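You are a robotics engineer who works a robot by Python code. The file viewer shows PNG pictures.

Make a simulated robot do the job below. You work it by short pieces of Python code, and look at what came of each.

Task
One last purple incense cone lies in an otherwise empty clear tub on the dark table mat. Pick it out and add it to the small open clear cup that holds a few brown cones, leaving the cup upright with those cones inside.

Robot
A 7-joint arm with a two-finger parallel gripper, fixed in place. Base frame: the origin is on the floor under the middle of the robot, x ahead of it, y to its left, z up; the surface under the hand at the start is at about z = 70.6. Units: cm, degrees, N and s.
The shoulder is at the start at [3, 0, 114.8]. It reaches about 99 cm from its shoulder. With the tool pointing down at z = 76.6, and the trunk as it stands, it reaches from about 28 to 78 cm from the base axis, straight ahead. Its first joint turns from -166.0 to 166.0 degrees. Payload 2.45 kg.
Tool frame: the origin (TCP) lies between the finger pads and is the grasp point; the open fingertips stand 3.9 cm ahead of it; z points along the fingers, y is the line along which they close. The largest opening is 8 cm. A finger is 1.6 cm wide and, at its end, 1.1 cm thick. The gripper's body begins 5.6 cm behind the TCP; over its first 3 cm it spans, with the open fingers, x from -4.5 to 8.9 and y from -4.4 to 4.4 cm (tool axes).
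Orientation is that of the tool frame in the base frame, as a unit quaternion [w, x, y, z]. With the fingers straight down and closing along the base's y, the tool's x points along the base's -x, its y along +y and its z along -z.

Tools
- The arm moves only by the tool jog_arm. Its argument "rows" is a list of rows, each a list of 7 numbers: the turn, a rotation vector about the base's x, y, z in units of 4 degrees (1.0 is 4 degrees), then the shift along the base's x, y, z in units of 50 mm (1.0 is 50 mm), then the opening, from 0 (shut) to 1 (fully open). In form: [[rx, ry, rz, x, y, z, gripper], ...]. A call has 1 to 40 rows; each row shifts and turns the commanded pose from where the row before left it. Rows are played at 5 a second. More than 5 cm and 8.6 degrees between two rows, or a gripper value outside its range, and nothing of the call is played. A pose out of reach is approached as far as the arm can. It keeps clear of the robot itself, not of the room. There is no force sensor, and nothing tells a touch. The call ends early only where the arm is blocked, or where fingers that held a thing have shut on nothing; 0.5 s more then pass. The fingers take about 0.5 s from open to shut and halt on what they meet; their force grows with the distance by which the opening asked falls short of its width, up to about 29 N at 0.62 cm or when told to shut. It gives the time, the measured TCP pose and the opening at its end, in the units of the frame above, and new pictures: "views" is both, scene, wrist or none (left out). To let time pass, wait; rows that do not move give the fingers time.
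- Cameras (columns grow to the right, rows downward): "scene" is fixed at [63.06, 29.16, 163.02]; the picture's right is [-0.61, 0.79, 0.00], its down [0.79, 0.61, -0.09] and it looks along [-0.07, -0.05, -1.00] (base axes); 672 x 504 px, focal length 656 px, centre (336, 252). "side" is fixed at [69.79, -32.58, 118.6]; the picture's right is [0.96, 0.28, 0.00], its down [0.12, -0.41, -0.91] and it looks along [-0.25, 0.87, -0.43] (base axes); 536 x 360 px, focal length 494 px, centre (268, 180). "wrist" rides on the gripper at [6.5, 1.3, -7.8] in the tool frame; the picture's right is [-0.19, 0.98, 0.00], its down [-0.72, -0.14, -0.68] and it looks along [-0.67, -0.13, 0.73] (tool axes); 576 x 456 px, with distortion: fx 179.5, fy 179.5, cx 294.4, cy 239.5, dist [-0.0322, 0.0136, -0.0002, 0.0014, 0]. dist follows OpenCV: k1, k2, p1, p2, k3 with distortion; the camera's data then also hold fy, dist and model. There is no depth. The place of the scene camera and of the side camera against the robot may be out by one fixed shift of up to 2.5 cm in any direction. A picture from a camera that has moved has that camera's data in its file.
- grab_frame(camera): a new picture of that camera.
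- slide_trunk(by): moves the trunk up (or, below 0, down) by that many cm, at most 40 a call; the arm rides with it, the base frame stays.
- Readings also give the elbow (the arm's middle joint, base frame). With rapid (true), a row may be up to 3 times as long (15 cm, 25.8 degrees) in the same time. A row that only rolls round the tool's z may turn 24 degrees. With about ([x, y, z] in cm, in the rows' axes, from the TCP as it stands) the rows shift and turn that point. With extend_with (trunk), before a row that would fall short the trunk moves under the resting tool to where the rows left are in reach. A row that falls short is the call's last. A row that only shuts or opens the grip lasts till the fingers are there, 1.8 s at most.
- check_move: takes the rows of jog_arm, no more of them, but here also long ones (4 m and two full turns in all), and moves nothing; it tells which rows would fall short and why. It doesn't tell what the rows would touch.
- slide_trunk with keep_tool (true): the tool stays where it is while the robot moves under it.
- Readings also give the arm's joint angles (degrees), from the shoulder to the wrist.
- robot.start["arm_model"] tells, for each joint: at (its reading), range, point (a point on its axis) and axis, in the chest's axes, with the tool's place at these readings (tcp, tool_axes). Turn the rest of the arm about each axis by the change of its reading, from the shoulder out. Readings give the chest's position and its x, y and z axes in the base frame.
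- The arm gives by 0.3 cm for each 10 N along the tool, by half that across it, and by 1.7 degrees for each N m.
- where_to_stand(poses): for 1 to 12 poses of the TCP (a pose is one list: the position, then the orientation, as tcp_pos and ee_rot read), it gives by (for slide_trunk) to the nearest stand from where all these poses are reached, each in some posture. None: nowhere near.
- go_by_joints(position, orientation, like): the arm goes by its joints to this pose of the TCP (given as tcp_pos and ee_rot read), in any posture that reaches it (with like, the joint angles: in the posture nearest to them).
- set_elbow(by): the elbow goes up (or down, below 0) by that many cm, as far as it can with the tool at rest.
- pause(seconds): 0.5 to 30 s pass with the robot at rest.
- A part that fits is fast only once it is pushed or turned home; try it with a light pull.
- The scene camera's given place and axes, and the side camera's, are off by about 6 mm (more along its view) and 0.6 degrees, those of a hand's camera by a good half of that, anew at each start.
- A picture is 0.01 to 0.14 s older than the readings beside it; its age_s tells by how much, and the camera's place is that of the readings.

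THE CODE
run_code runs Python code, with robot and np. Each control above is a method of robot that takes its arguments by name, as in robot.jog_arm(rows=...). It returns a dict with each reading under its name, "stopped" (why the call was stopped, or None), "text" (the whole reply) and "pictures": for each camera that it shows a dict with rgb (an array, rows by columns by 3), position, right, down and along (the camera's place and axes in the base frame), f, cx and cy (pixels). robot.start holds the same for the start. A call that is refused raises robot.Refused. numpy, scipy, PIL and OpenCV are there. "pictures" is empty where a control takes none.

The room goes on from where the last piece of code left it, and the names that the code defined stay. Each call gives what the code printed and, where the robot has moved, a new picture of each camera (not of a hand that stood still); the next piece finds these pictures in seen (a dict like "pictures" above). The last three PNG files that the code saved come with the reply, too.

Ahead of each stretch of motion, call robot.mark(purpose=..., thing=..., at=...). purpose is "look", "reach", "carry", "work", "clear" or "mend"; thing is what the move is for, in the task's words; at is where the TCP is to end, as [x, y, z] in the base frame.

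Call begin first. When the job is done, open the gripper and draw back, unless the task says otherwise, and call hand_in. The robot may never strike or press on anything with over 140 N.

Request:
begin()

```text
The code runs in /workdir/runs/start0.
time_s: 0.0
tcp_pos: [25.32, 35.93, 107.0]
ee_rot: [0.0, 0.0, 1.0, 0.0]
finger_gap: 7.99
joint angles: [-47.4, 15.7, 12.3, 123.2, -5.0, 41.6, 63.0]
elbow: [12.3, 11.54, 152.86]
trunk travel left (down, up): [-17.6, 36.4]
chest position: [0.08, 0.04, 114.84]
chest axes: [[1.0, 0.0004, -0.0002], [-0.0004, 1.0, -0.0001], [0.0002, 0.0001, 1.0]]
at 0 s; pictures: scene, wrist, side
```

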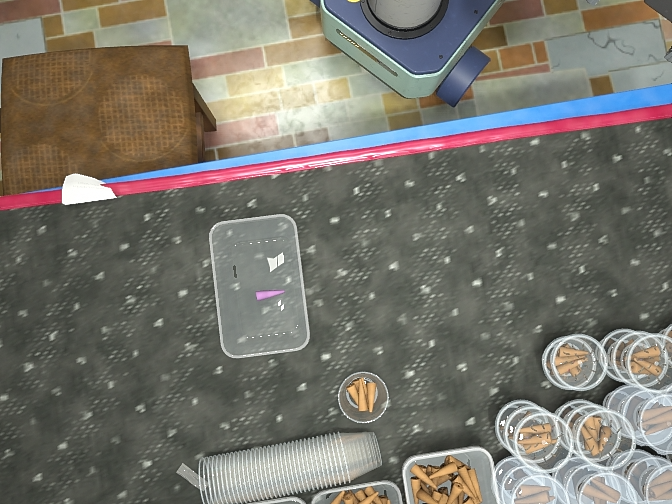

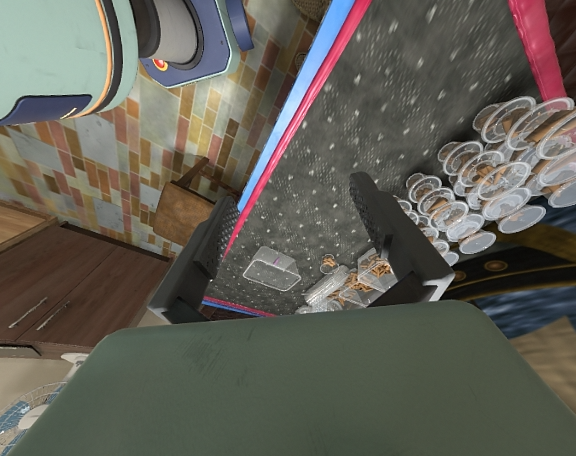

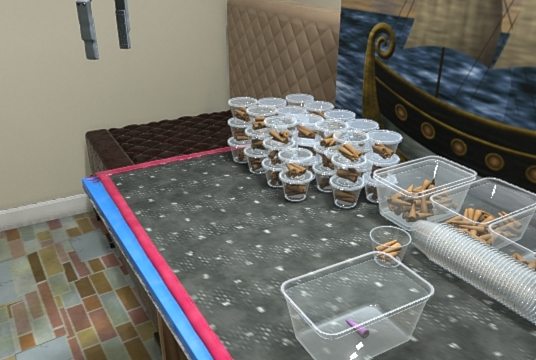

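```python
from PIL import Image
import cv2
print(robot.start.keys())
P=robot.start['pictures']
for k,v in P.items():
    print(k,{a:b for a,b in v.items() if a!='rgb'})
print(robot.start['arm_model'])
def crop(p,box,s,name):
    im=Image.fromarray(p['rgb']).crop(box)
    im=im.resize((im.width*s,im.height*s),Image.BICUBIC); im.save(name)
crop(P['scene'],(190,200,410,440),4,'a.png')
crop(P['side'],(270,210,450,360),5,'b.png')
```

```text
dict_keys(['stopped', 'text', 'time_s', 'tcp_pos', 'ee_rot', 'finger_gap', 'joint angles', 'elbow', 'trunk travel left (down, up)', 'chest position', 'chest axes', 'pictures', 'arm_model'])
scene {'position': array([ 63.06,  29.16, 163.02]), 'right': array([-0.6113,  0.7914,  0.    ]), 'down': array([ 0.7883,  0.6089, -0.0882]), 'along': array([-0.0698, -0.0539, -0.9961]), 'f': 655.9, 'cx': 336.0, 'cy': 252.0, 'age_s': 0.035}
wrist {'position': array([ 18.73,  37.3 , 114.85]), 'right': array([ 1.929e-01,  9.812e-01, -6.000e-04]), 'down': array([ 0.7174, -0.1406,  0.6824]), 'along': array([ 0.6695, -0.132 , -0.731 ]), 'f': 179.5, 'cx': 294.4, 'cy': 239.5, 'fy': 179.5, 'dist': array([-0.0322,  0.0136, -0.0002,  0.0014,  0.    ]), 'model': 'radial', 'age_s': 0.024}
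side {'position': array([ 69.79, -32.58, 118.6 ]), 'right': array([0.9612, 0.2759, 0.    ]), 'down': array([ 0.1174, -0.409 , -0.905 ]), 'along': array([-0.2497,  0.8699, -0.4255]), 'f': 494.5, 'cx': 268.0, 'cy': 180.0, 'age_s': 0.051}
{'at': [-47.41, 15.66, 12.31, 123.19, -4.97, 41.59, 62.96], 'range': [[-164.0, 164.0], [-84.0, 118.0], [-147.0, 147.0], [2.0, 147.0], [-164.0, 164.0], [-115.0, 115.0], [-172.0, 172.0]], 'point': [[2.98, -0.01, -17.28], [2.97, -0.02, 0.03], [5.19, 2.4, 11.75], [12.27, 11.35, 38.04], [17.52, 20.91, 31.7], [25.2, 35.97, 12.67], [25.21, 35.97, 5.67]], 'axis': [[0.0002, 0.0001, -1.0], [-0.7362, 0.6767, -0.0001], [0.1824, 0.1986, 0.963], [-0.8582, 0.51, 0.0574], [0.3017, 0.5917, -0.7476], [-0.891, 0.4541, -0.0001], [0.0003, 0.0004, -1.0]], 'slides': [False, False, False, False, False, False, False], 'tcp': [25.21, 35.98, -7.7], 'tool_axes': [[-1.0, -0.0007, -0.0003], [-0.0007, 1.0, 0.0004], [0.0003, 0.0004, -1.0]]}
at 0 s; pictures: a.png, b.png
```

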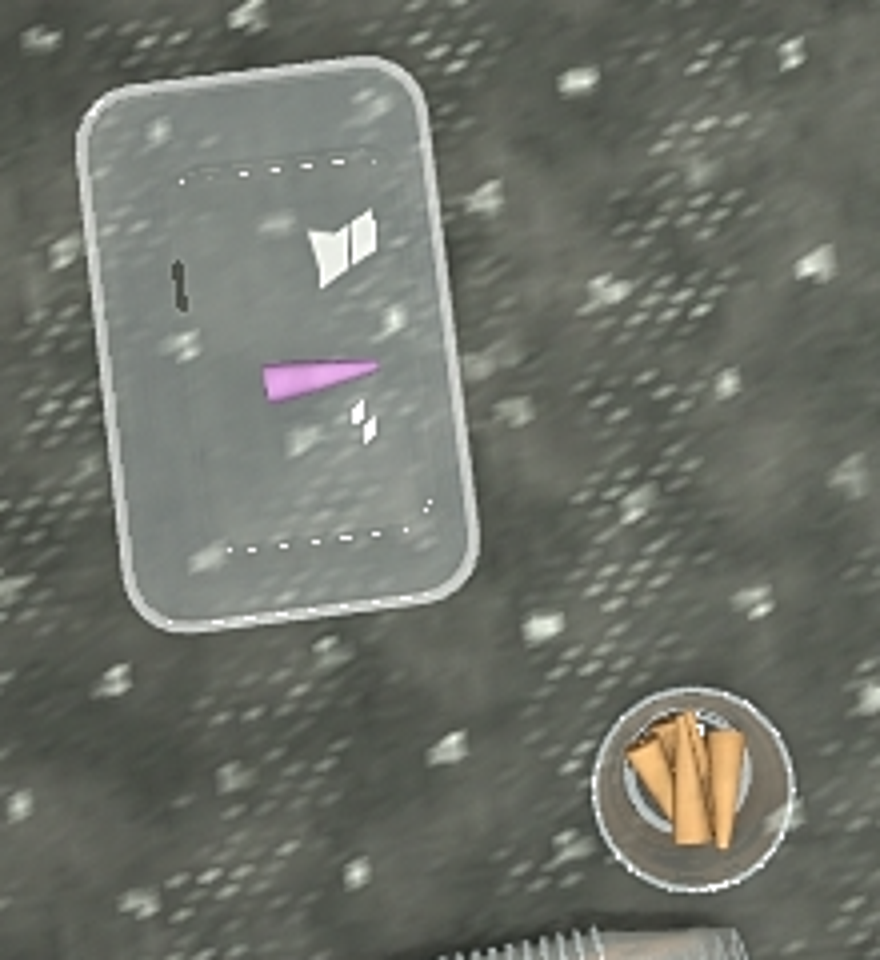

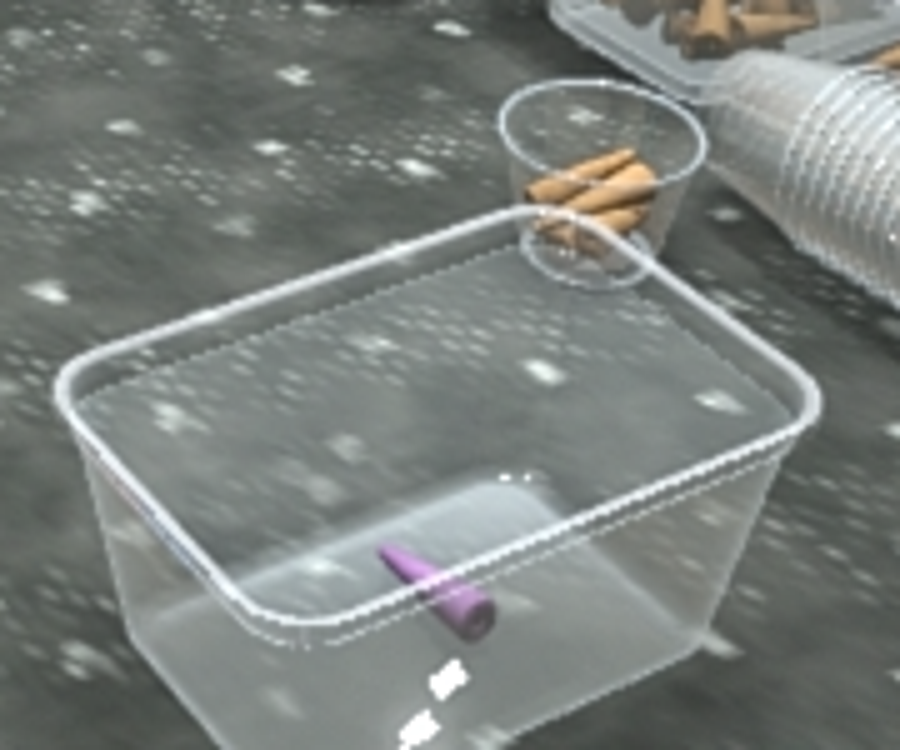

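```python
def ray(p,u,v):
    x=(u-p['cx'])/p['f']; y=(v-p['cy'])/p.get('fy',p['f'])
    if 'dist' in p:
        K=np.array([[p['f'],0,p['cx']],[0,p['fy'],p['cy']],[0,0,1]])
        x,y=cv2.undistortPoints(np.array([[[u,v]]],float),K,np.array(p['dist']))[0,0]
    d=p['along']+x*p['right']+y*p['down']
    return np.array(p['position']),d/np.linalg.norm(d)
def onz(p,u,v,z):
    o,d=ray(p,u,v); return o+d*(z-o[2])/d[2]
def tri(*rs):
    A=np.zeros((3,3));b=np.zeros(3)
    for o,d in rs:
        M=np.eye(3)-np.outer(d,d);A+=M;b+=M@o
    X=np.linalg.solve(A,b)
    return X.round(2),[round(float(np.linalg.norm(np.cross(X-o,d))),2) for o,d in rs]
def proj(p,X):
    X=np.atleast_2d(X)-p['position']
    c=np.stack([X@p['right'],X@p['down'],X@p['along']],1)
    K=np.array([[p['f'],0,p['cx']],[0,p.get('fy',p['f']),p['cy']],[0,0,1]])
    return cv2.projectPoints(c,np.zeros(3),np.zeros(3),K,np.array(p.get('dist',np.zeros(5)),float))[0][:,0]
S,D,W=P['scene'],P['side'],P['wrist']
print('base',tri(ray(S,256.5,296),ray(D,365.8,334)))
print('tip',tri(ray(S,284.75,291.75),ray(D,346.2,320.2)))
print('cup rim',tri(ray(S,363.25,397.25),ray(D,390.6,236.6)))
print('cup bottom',tri(ray(S,190+688/4,200+772/4),ray(D,270+587/5,210+252/5)))
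# tub rim
sp=[(76,135),(110,92),(380,60),(422,100),(477,550),(435,598),(180,627),(130,585)]
sp=[(190+u/4,200+v/4) for u,v in sp]
from PIL import ImageDraw
im=Image.fromarray(D['rgb']).crop((270,210,450,360)).resize((900,750),Image.BICUBIC); dr=ImageDraw.Draw(im)
for z,c in [(77,'red'),(78,'green'),(79,'blue'),(80,'yellow')]:
    X=np.array([onz(S,u,v,z) for u,v in sp])
    if z==78: print(X.round(1))
    q=(proj(D,X)-[270,210])*5
    dr.line([tuple(a) for a in q]+[tuple(q[0])],fill=c)
im.save('b.png')
crop(W,(225,225,405,325),6,'c.png')
crop(D,(50,0,170,80),6,'a.png')
print(proj(D,[[25.32,35.93-4.5,107-3.9],[25.32,35.93+4.5,107-3.9]]))
```

```text
base (array([68.26, 19.32, 72.54]), [0.03, 0.03])
tip (array([65.39, 21.99, 71.93]), [0.01, 0.01])
cup rim (array([69.9 , 38.9 , 76.17]), [0.05, 0.05])
cup bottom (array([69.89, 38.93, 71.53]), [0.03, 0.03])
[[65.3 10.  78. ]
 [63.6 10.  78. ]
 [57.3 16.3 78. ]
 [57.5 18.2 78. ]
 [67.9 28.6 78. ]
 [70.  28.5 78. ]
 [75.7 22.6 78. ]
 [75.6 20.4 78. ]]
[[ 98.96415019  62.92544954]
 [130.37981498  51.79803733]]
at 0 s; pictures: b.png, c.png, a.png
```

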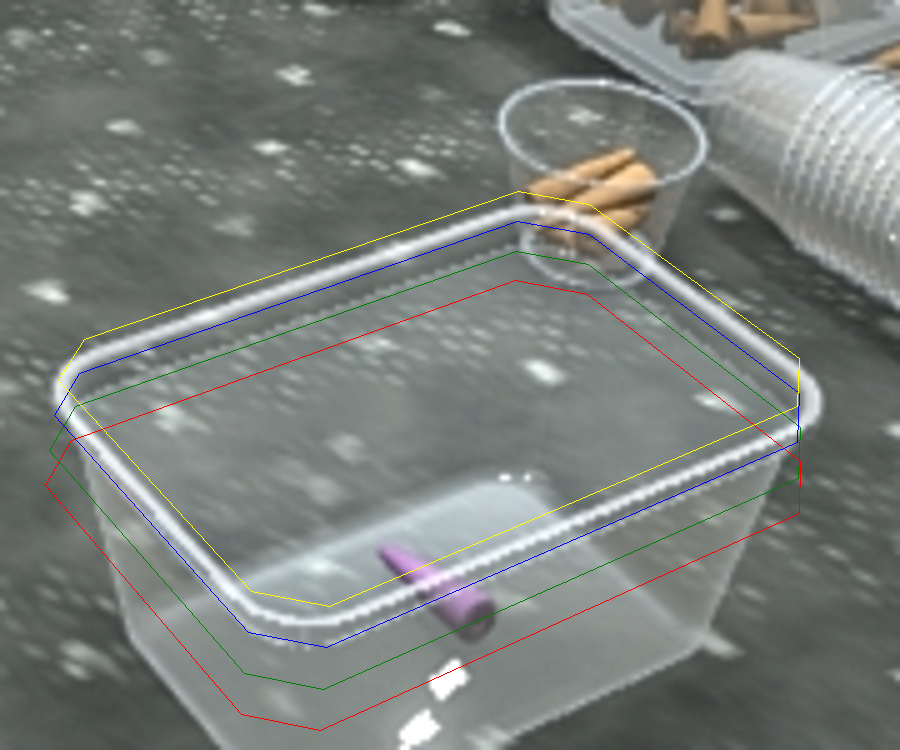

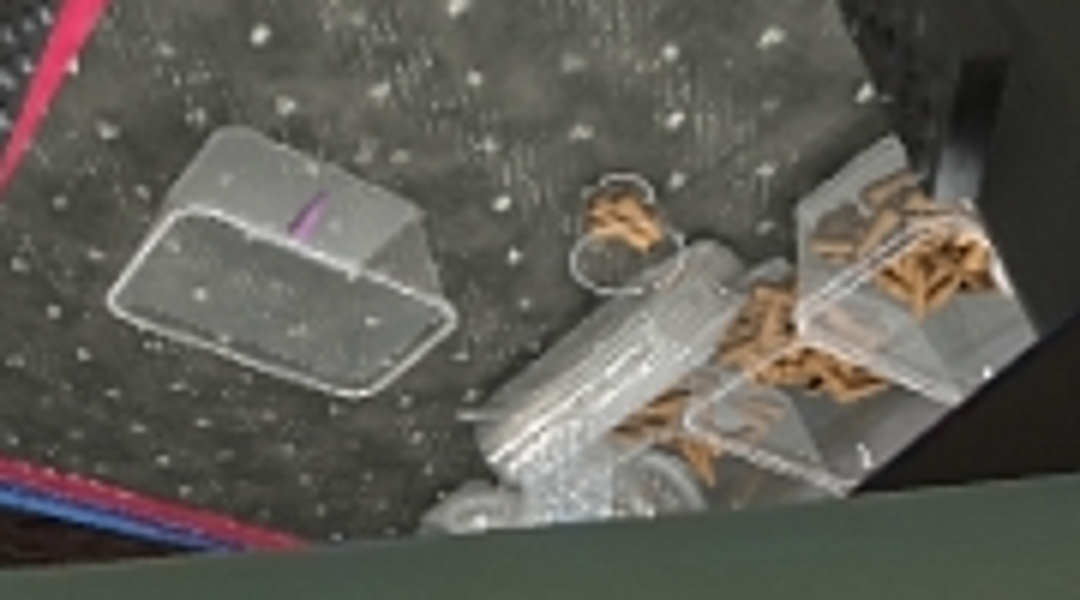

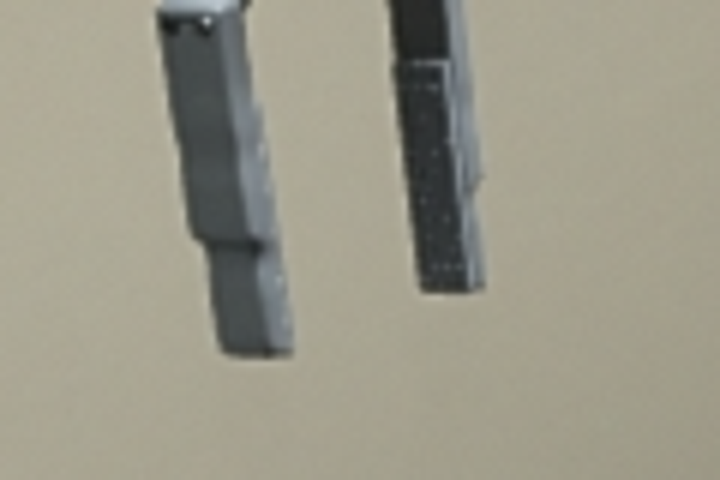

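```python
from scipy.spatial.transform import Rotation as R, Slerp
print(onz(W,225+298/6,225+236/6,71.4),onz(W,225+325/6,225+195/6,70.9),onz(W,225+627/6,225+258/6,75.3))
def q2R(q): return R.from_quat([q[1],q[2],q[3],q[0]])
def R2q(r):
    q=r.as_quat(); return [float(q[3]),float(q[0]),float(q[1]),float(q[2])]
R0=q2R([0,0,1,0])
Rg=R.from_euler('z',-43,degrees=True)*R0
print(Rg.as_matrix().T.round(2))
def lean(r,deg,az):
    a=np.radians(az); ax=np.array([np.sin(a),-np.cos(a),0])
    return R.from_rotvec(ax*np.radians(deg))*r
print(lean(Rg,15,30).as_matrix().T.round(2))
print(robot.where_to_stand(poses=[[68.2,20.3,75.2]+R2q(Rg),[68.2,20.3,87]+R2q(Rg)])['text'])
for dg in (0,8,12,16,20):
    r=lean(Rg,dg,30); p=np.array([70.7,39.1,74.5])-r.as_matrix()[:,2]*4.3
    print(dg,p.round(1),robot.where_to_stand(poses=[list(map(float,p))+R2q(r)])['text'])
```

```text
[69.77585253 19.5799963  71.4       ] [66.83667133 22.07583648 70.9       ] [70.9053466  39.69550724 75.3       ]
[[-0.73  0.68  0.  ]
 [ 0.68  0.73  0.  ]
 [ 0.    0.   -1.  ]]
[[-0.72  0.69 -0.08]
 [ 0.65  0.72  0.25]
 [ 0.22  0.13 -0.97]]
by: -10.0
0 [70.7 39.1 78.8] by: None
8 [70.2 38.8 78.8] by: None
12 [69.9 38.7 78.7] by: -10.0
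16 [69.7 38.5 78.6] by: -10.0
20 [69.4 38.4 78.5] by: -10.0
at 0 s; pictures: scene, wrist, side
```

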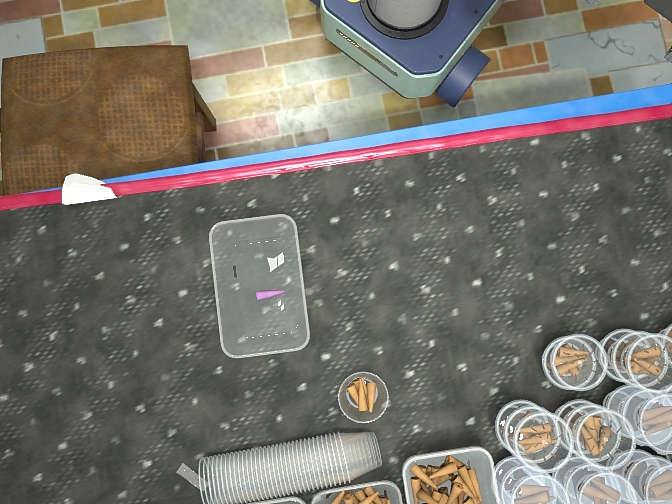

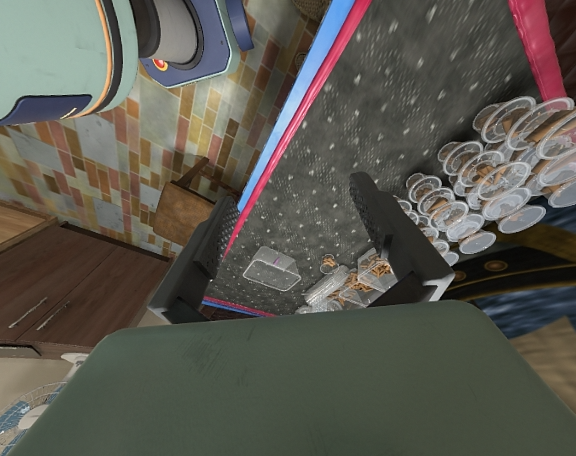

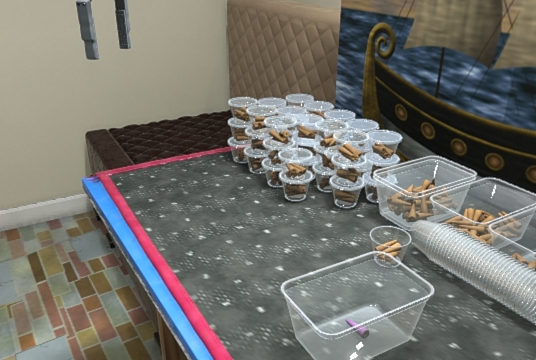

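```python
def rows_between(p0,r0,p1,r1,g0,g1,n=None,step=4.0,ease=True):
    p0=np.array(p0,float);p1=np.array(p1,float)
    rv=(r1*r0.inv()).as_rotvec(degrees=True)
    if n is None:
        n=int(np.ceil(max(np.linalg.norm(p1-p0)/step,np.linalg.norm(rv)/7,1)*(1.5 if ease else 1)))
    t=np.linspace(0,1,n+1); s=3*t**2-2*t**3 if ease else t
    return [[float(a) for a in list(rv*ds/4)+list((p1-p0)*ds/5)+[g0+(g1-g0)*si]] for ds,si in zip(np.diff(s),s[1:])]
p0=np.array(robot.start['tcp_pos'])
ph=np.array([68.3,20.3,86.5]); pg=np.array([68.3,20.3,75.2])
Rc=lean(Rg,16,30); pc=np.array([69.7,38.5,78.6])
rows=(rows_between(p0,R0,ph,Rg,1,.4,1)+rows_between(ph,Rg,pg,Rg,.4,.4,1)+rows_between(pg,Rg,ph,Rg,.4,.4,1)
      +rows_between(ph,Rg,pc+[0,0,7],Rc,.4,.4,1)+rows_between(pc+[0,0,7],Rc,pc,Rc,.4,.4,1))
print(robot.check_move(rows=rows)['text'])
```

```text
every row is in reach
at 0 s; pictures: scene, wrist, side
```

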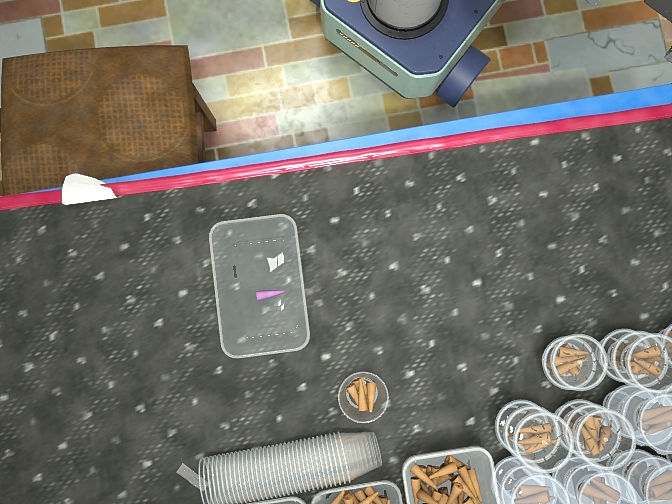

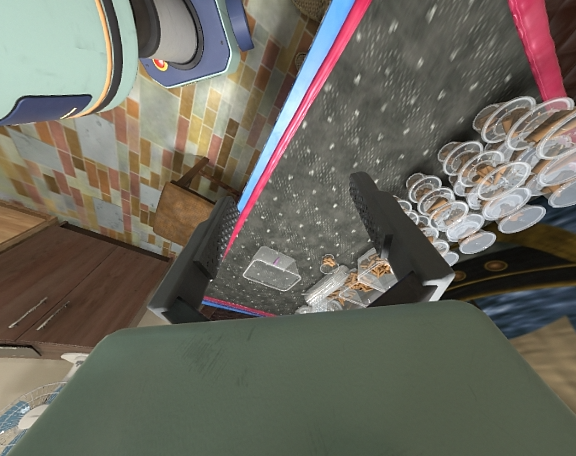

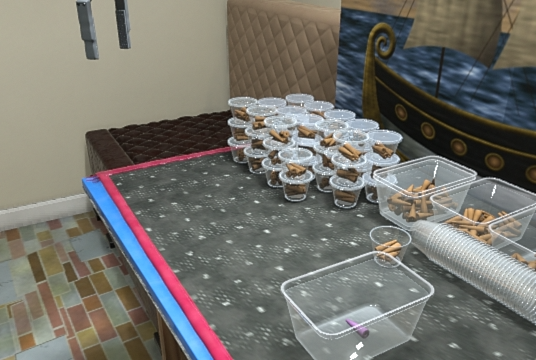

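```python
for ex in (1,2,3):
  for dg in (16,20):
    e=np.array([.87,.5,0])*ex
    Rc=lean(Rg,dg,30); pc=np.array([70.7,39.1,74.5])-Rc.as_matrix()[:,2]*4.3+e
    rows=(rows_between(p0,R0,ph+e,Rg,1,.4,1)+rows_between(ph,Rg,pg,Rg,.4,.4,1)+rows_between(pg,Rg,ph,Rg,.4,.4,1)
      +rows_between(ph+e,Rg,pc+[0,0,7],Rc,.4,.4,1)+rows_between(pc+[0,0,7],Rc,pc,Rc,.4,.4,1))
    print(ex,dg,robot.check_move(rows=rows)['text'])
```

```text
1 16 every row is in reach
1 20 every row is in reach
2 16 every row is in reach
2 20 every row is in reach
3 16 every row is in reach
3 20 every row is in reach
at 0 s; pictures: scene, wrist, side
```

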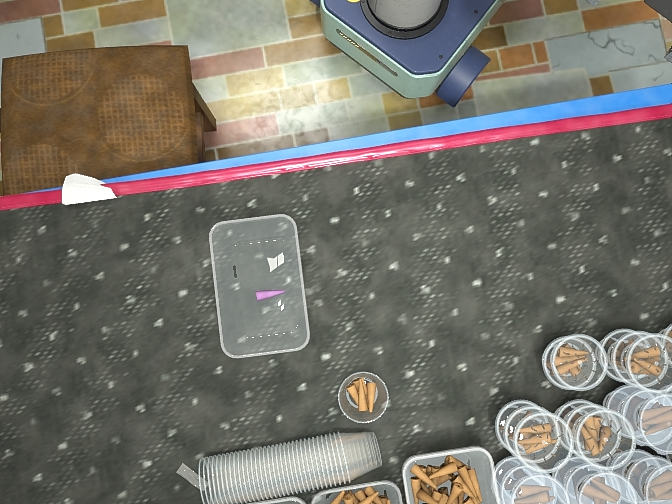

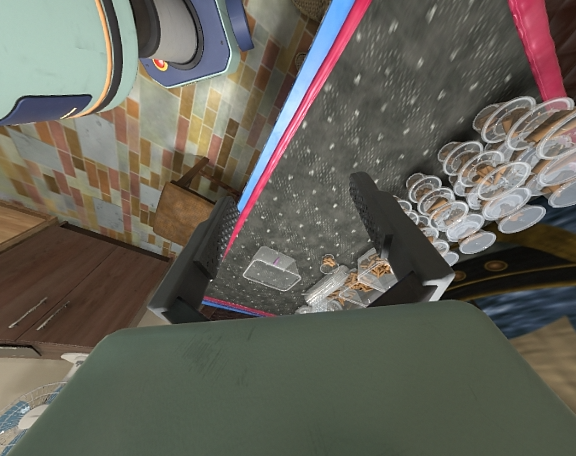

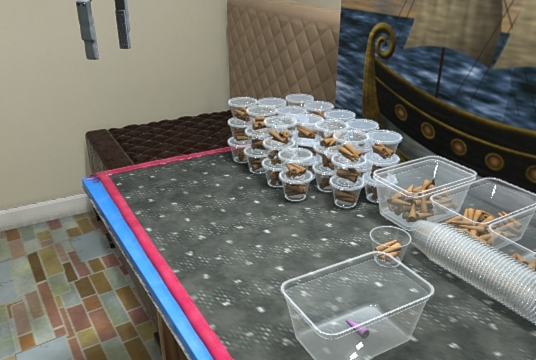

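```python
ph=np.array([68.3,20.2,86.0])
robot.mark(purpose='reach',thing='purple incense cone',at=[68.3,20.2,75.5])
r1=robot.jog_arm(rows=rows_between(p0,R0,ph,Rg,1,.4,step=4.2),views='both')
print(r1['text'])
cmd_p,cmd_R=ph.copy(),Rg
```

```text
time_s: 4.1
tcp_pos: [68.23, 20.17, 86.17]
ee_rot: [-0.002, 0.366, 0.931, 0.0]
finger_gap: 3.34
joint angles: [-18.6, 63.9, -2.6, 69.1, 3.3, 47.2, 58.2]
elbow: [38.94, 12.18, 129.32]
joints allow a turn about the tool's z of: [140.0, -260.0]
trunk travel left (down, up): [-17.6, 36.4]
chest position: [0.12, 0.03, 114.84]
chest axes: [[1.0, 0.0, -0.0004], [0.0, 1.0, 0.0], [0.0004, 0.0, 1.0]]
at 4 s; pictures: scene, wrist, side
```

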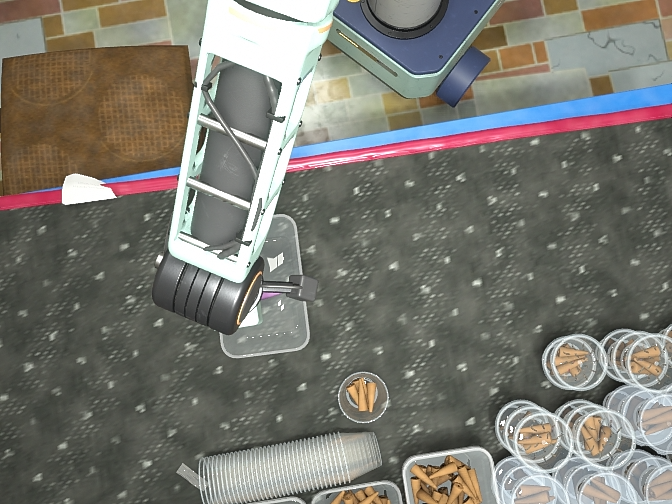

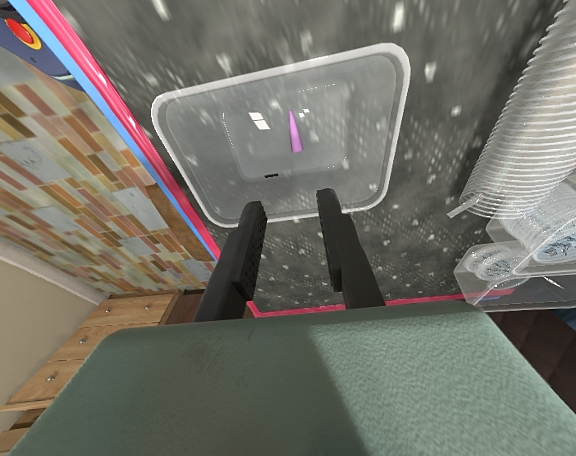

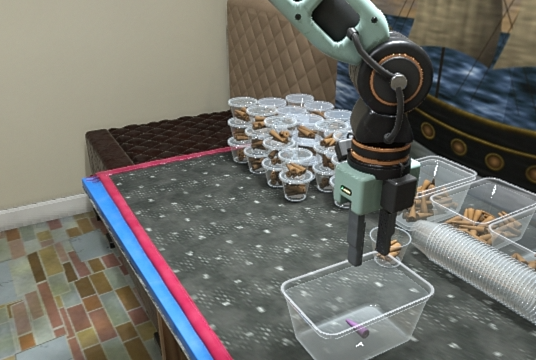

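```python
S1,D1,W1=seen['scene'],seen['side'],seen['wrist']
print({a:b for a,b in W1.items() if a!='rgb'})
crop(W1,(230,95,360,235),7,'a.png')
crop(D1,(320,200,420,350),7,'b.png')
crop(W,(190,160,400,240),5,'c.png')
```

```text
{'position': array([64.28, 25.56, 93.93]), 'right': array([ 0.8112,  0.5848, -0.0031]), 'down': array([ 0.4311, -0.5943,  0.6789]), 'along': array([ 0.3951, -0.552 , -0.7343]), 'f': 179.5, 'cx': 294.4, 'cy': 239.5, 'fy': 179.5, 'dist': array([-0.0322,  0.0136, -0.0002,  0.0014,  0.    ]), 'model': 'radial', 'age_s': 0.05}
at 4 s; pictures: a.png, b.png, c.png
```

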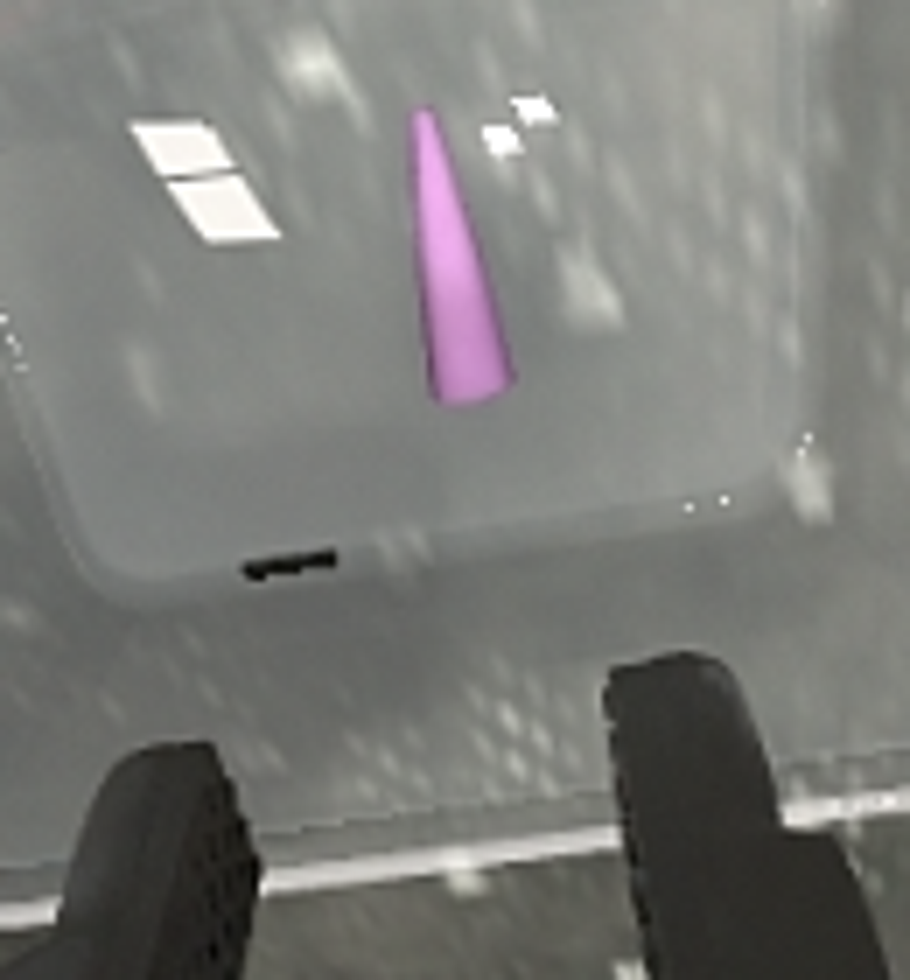

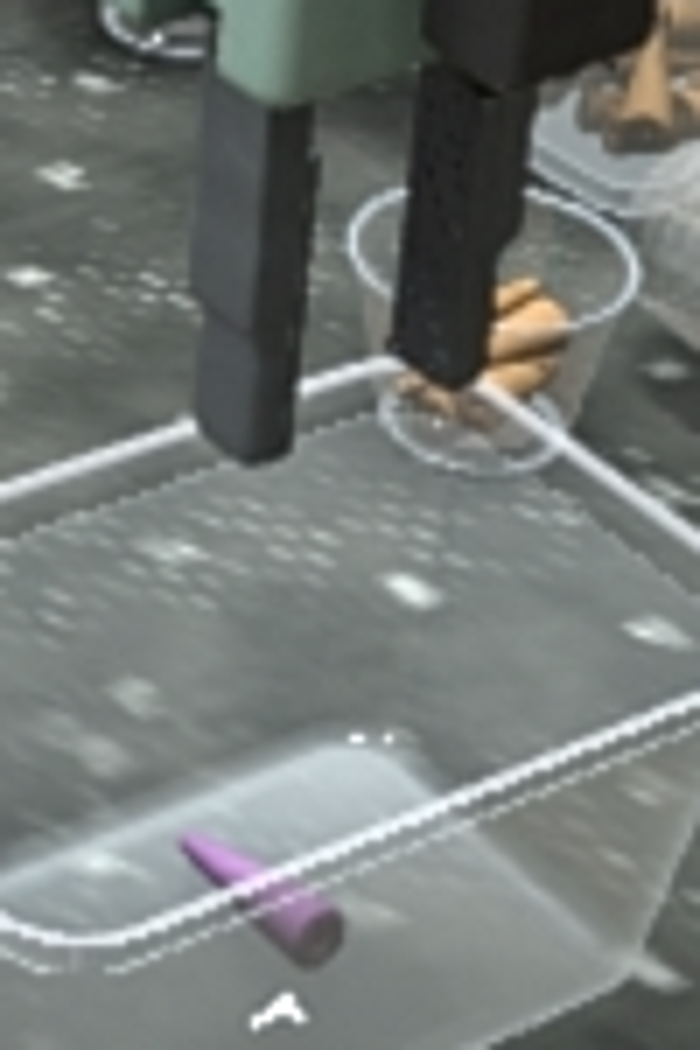

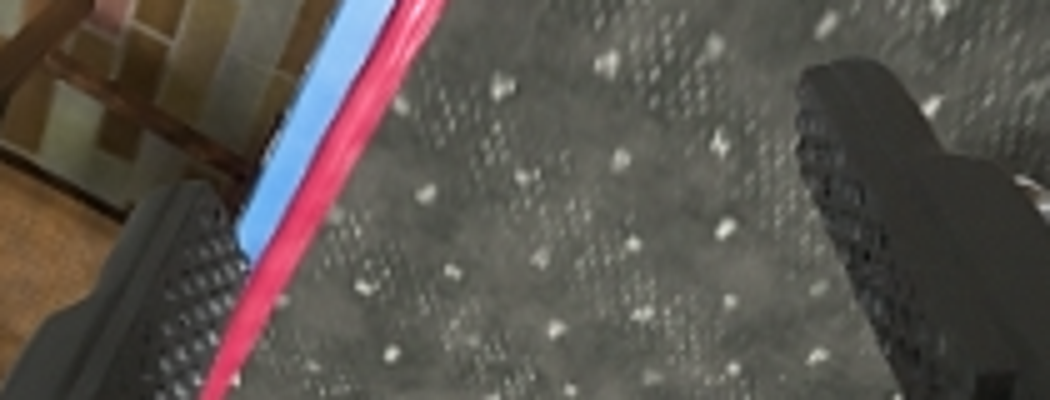

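```python
def tips(r,zt=3.9):
    p=np.array(r['tcp_pos']);M=q2R(r['ee_rot']).as_matrix();g=r['finger_gap']/2
    out=[]
    for s in(-1,1):
        out.append(np.array([p+M@np.array([x,s*y,zt]) for x,y in[(.8,g),(.8,g+1.1),(-.8,g+1.1),(-.8,g)]]))
    return out
def over(p,box,s,polys,name,gam=1.0):
    a=(255*(p['rgb']/255.)**gam).astype(np.uint8)
    im=Image.fromarray(a).crop(box); im=im.resize((im.width*s,im.height*s),Image.BICUBIC); dr=ImageDraw.Draw(im)
    for X in polys:
        q=(proj(p,X)-box[:2])*s
        dr.line([tuple(a) for a in q]+[tuple(q[0])],fill='red')
    im.save(name)
over(W1,(230,95,360,235),7,tips(r1),'a.png',.6)
over(D1,(320,200,420,350),7,tips(r1),'b.png',.6)
over(W,(190,160,400,240),5,tips(robot.start),'c.png',.6)
wb=(230+474/7,95+388/7); wt=(230+423/7,95+108/7)
for z in (71,71.4,71.8,72.2): print(z,onz(W1,*wb,z).round(2),onz(W1,*wt,z-.45).round(2), np.linalg.norm(onz(W1,230+431/7,95+396/7,z)-onz(W1,230+517/7,95+380/7,z)))
print(tri(ray(W1,*wb),ray(W,225+298/6,225+236/6)),tri(ray(W1,*wt),ray(W,225+325/6,225+195/6)))
print(tri(ray(W1,*wb),ray(D,365.8,334)),tri(ray(W1,*wt),ray(D,346.2,320.2)))
```

```text
71 [68.43 20.34 71.  ] [65.46 23.04 70.55] 1.4911006681723546
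71.4 [68.36 20.43 71.4 ] [65.44 23.08 70.95] 1.4650893176591056
71.8 [68.29 20.52 71.8 ] [65.42 23.12 71.35] 1.4390779671458442
72.2 [68.22 20.61 72.2 ] [65.4  23.17 71.75] 1.4130666166325954
(array([68.06, 20.47, 72.85]), [0.29, 0.29]) (array([65.3 , 22.91, 72.34]), [0.33, 0.33])
(array([68.3 , 20.46, 71.54]), [0.04, 0.04]) (array([65.37, 23.08, 71.01]), [0.07, 0.07])
at 4 s; pictures: a.png, b.png, c.png
```

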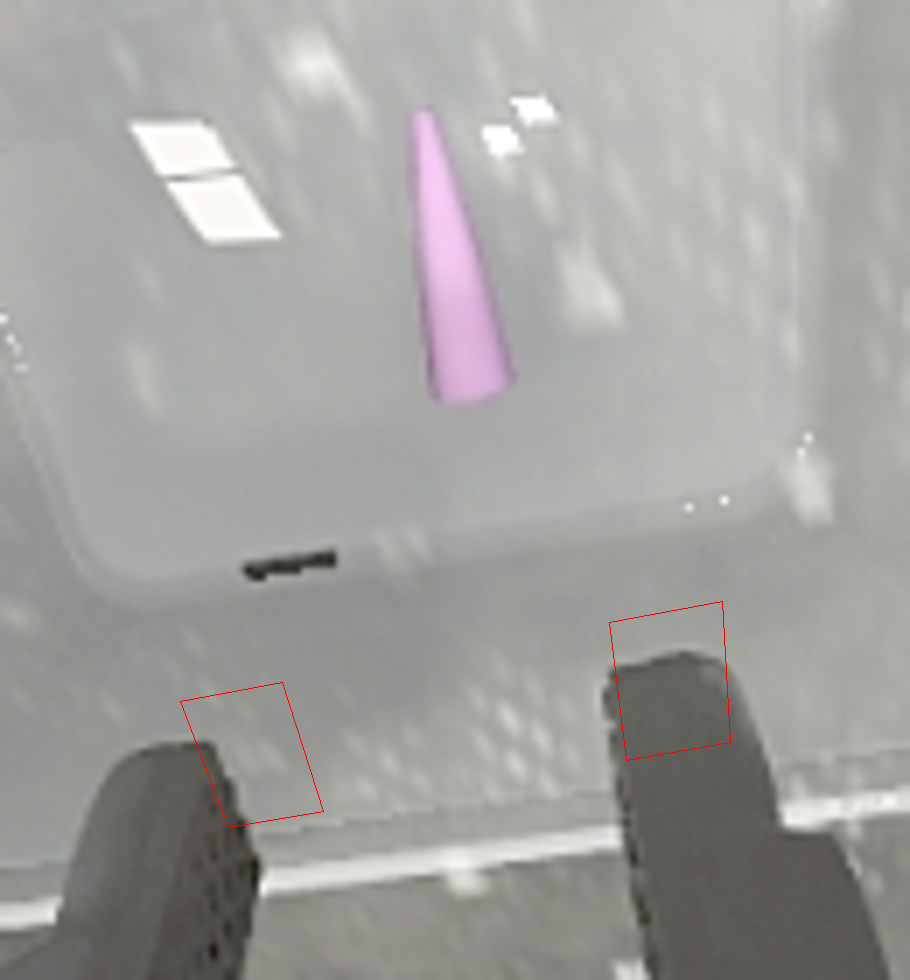

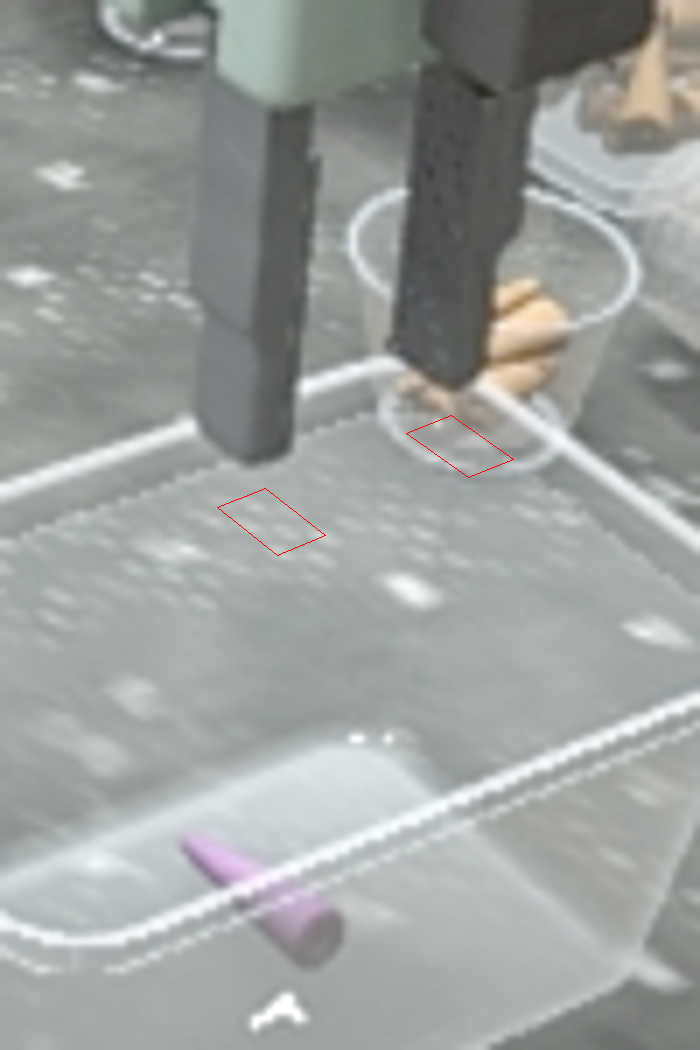

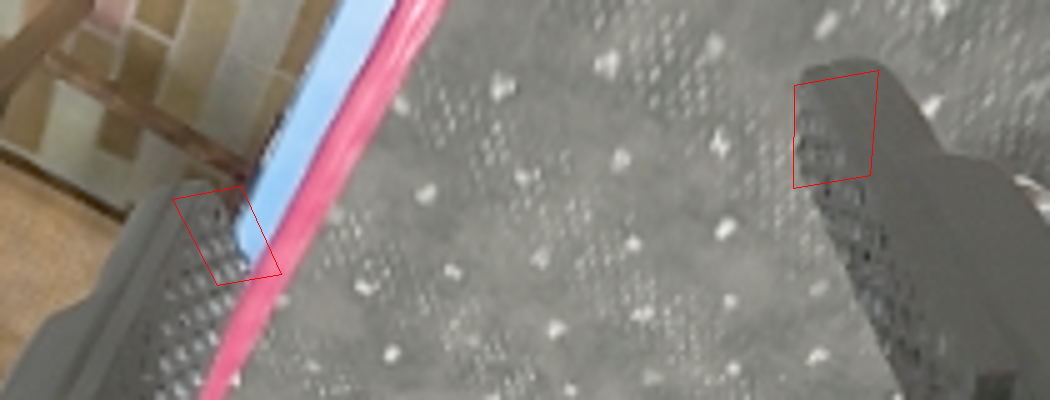

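```python
over(D1,(320,130,440,280),7,[],'a.png',.5)
over(W1,(170,170,410,340),5,[],'b.png',.45)
over(W,(120,160,480,340),3,[],'c.png',.5)
```

```text
at 4 s; pictures: a.png, b.png, c.png
```

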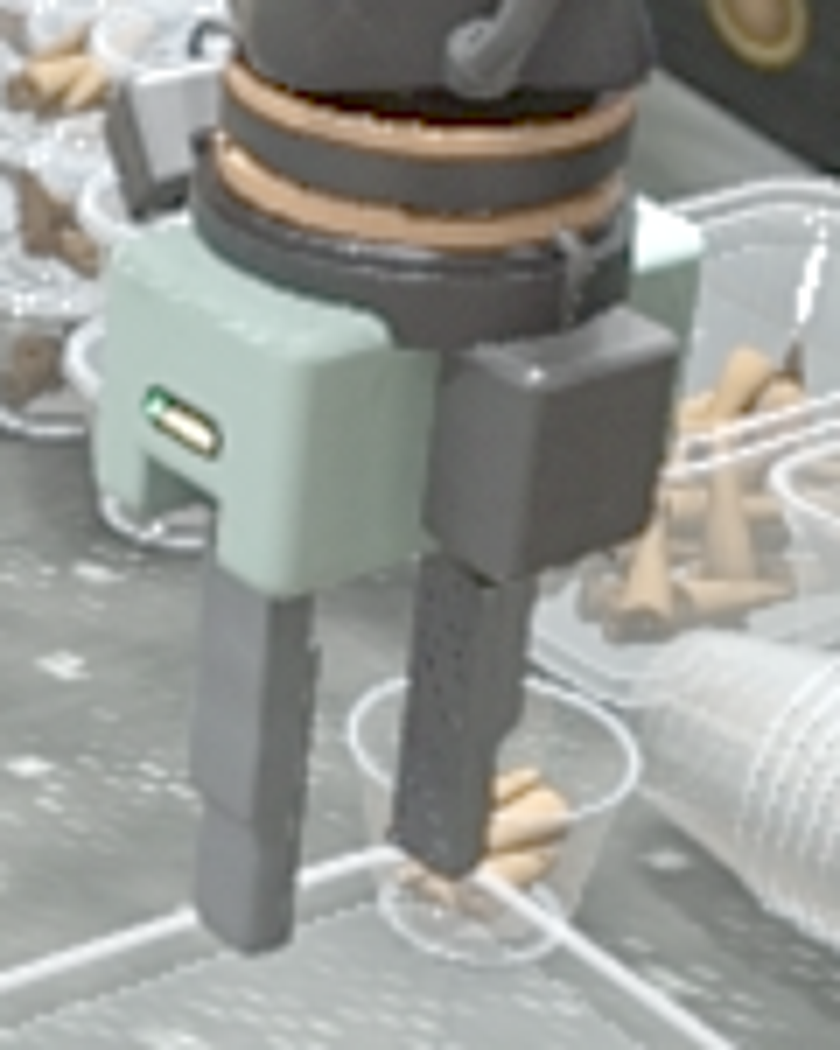

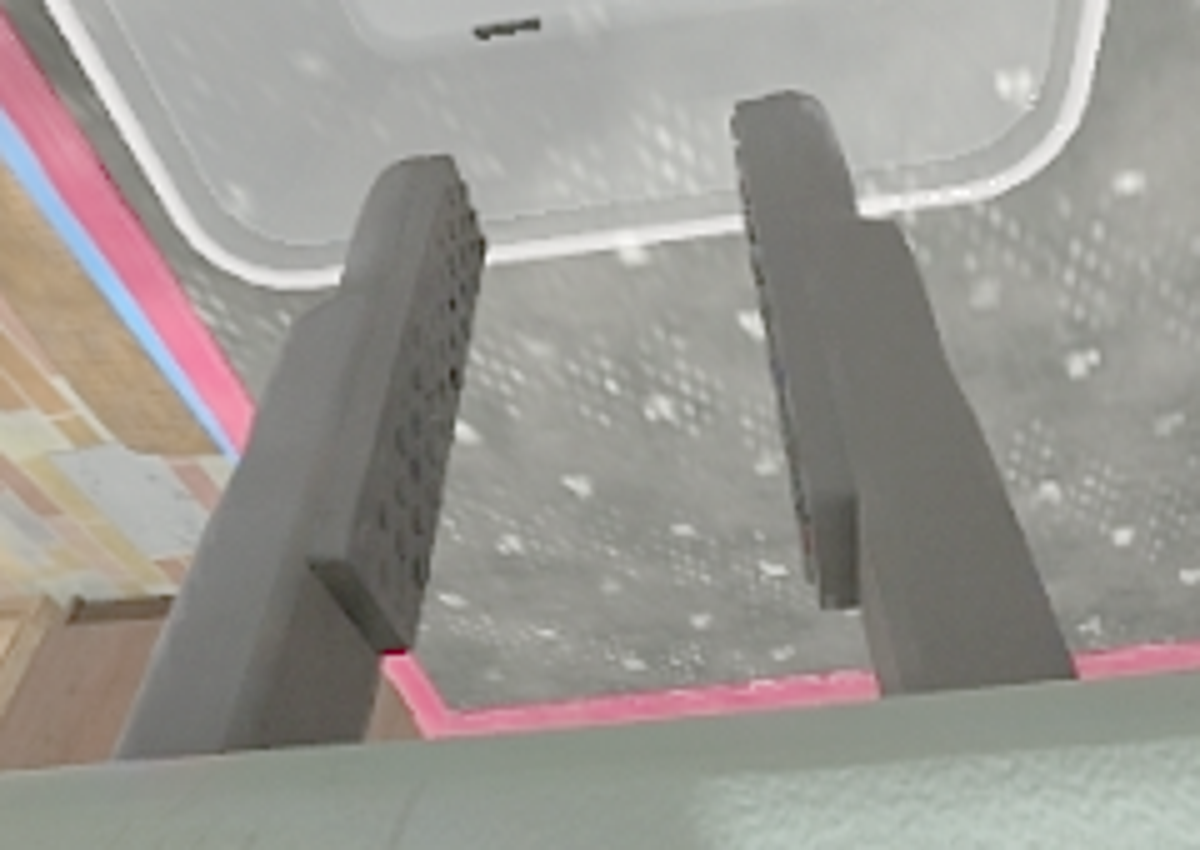

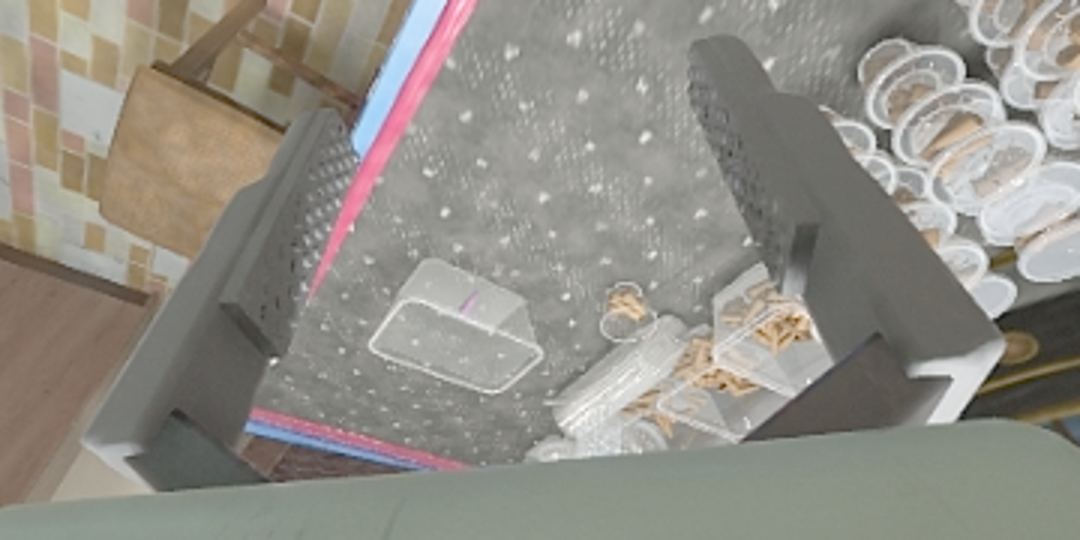

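```python
def intool(r,p,u,v,x):
    o,d=ray(p,u,v);M=q2R(r['ee_rot']).as_matrix();o=M.T@(o-np.array(r['tcp_pos']));d=M.T@d
    return (o+d*(x-o[0])/d[0]).round(2)
f0={'Lback':(221,302,.8),'Rback':(818,224,.8),'Lback_far':(265,356,-.8),'Rback_far':(803,294,-.8),'Ltip':(334,109,.8),'Rtip':(691,42,.8),'Rstep':(805,95,.8)}
f1={'Lback':(310,560,.8),'Rback':(857,492,.8),'Lback_far':(381,655,-.8),'Rback_far':(859,607,-.8),'Ltip':(451,156,.8),'Rtip':(736,102,.8),'Rstep':(897,221,.8)}
for k in f0:
    a=f0[k];b=f1[k]
    A=intool(robot.start,W,120+a[0]/3,160+a[1]/3,a[2]);B=intool(r1,W1,170+b[0]/5,170+b[1]/5,b[2])
    print(k,A,B,(B-A).round(2))
for k,a in {'link_tipR':(880,334,.5),'link_bodyR':(748,437,.5),'link_outR':(952,378,.5),'link_tipL':(177,409,.5),'link_bodyL':(268,481,.5),'fbaseR':(1003,338,.8),'fbaseL':(83,438,.8)}.items():
    print(k,intool(robot.start,W,120+a[0]/3,160+a[1]/3,a[2]))
```

```text
Lback [ 0.8  -4.96 -2.03] [ 0.8  -2.6  -3.46] [ 0.    2.36 -1.43]
Rback [ 0.8   4.53 -2.11] [ 0.8   1.94 -3.42] [ 0.   -2.59 -1.31]
Lback_far [-0.8  -5.06 -2.01] [-0.8  -2.6  -3.48] [ 0.    2.46 -1.47]
Rback_far [-0.8   4.57 -2.07] [-0.8   1.92 -3.48] [ 0.   -2.65 -1.41]
Ltip [ 0.8  -4.66  4.28] [ 0.8  -2.29  2.92] [ 0.    2.37 -1.36]
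Rtip [0.8  4.18 4.33] [0.8  1.59 2.99] [ 0.   -2.59 -1.34]
Rstep [0.8 5.6 1.3] [ 0.8   2.98 -0.08] [ 0.   -2.62 -1.38]
link_tipR [ 0.5   4.65 -3.85]
link_bodyR [ 0.5   2.74 -4.99]
link_outR [ 0.5   5.11 -4.53]
link_tipL [ 0.5  -5.07 -3.83]
link_bodyL [ 0.5  -3.13 -5.03]
fbaseR [ 0.8   5.68 -4.28]
fbaseL [ 0.8  -6.09 -4.34]
at 4 s; pictures: none, as the robot has not moved
```

```python
def ortho(p,z,x0=35,x1=90,y0=-5,y1=55,res=.1):
    xs=np.arange(x0,x1,res);ys=np.arange(y0,y1,res)
    X,Y=np.meshgrid(xs,ys);Q=np.stack([X.ravel(),Y.ravel(),np.full(X.size,z)],1)
    q=proj(p,Q).astype(np.float32)-.5
    return cv2.remap(p['rgb'],q[:,0].reshape(X.shape),q[:,1].reshape(X.shape),cv2.INTER_CUBIC)
O={'S':ortho(S,71.5),'D':ortho(D,71.5),'W':ortho(W,70.6),'W1':ortho(W1,70.6)}
Image.fromarray(np.vstack([np.hstack([O['S'],O['D']]),np.hstack([O['W'],O['W1']])])).save('a.png')
over(D1,(320,200,420,350),7,tips(r1,2.57),'b.png',.6)
print(proj(S,[[25.3,35,71.5]]))
```

```text
[[530.37945341 124.73938302]]
at 4 s; pictures: a.png, b.png
```

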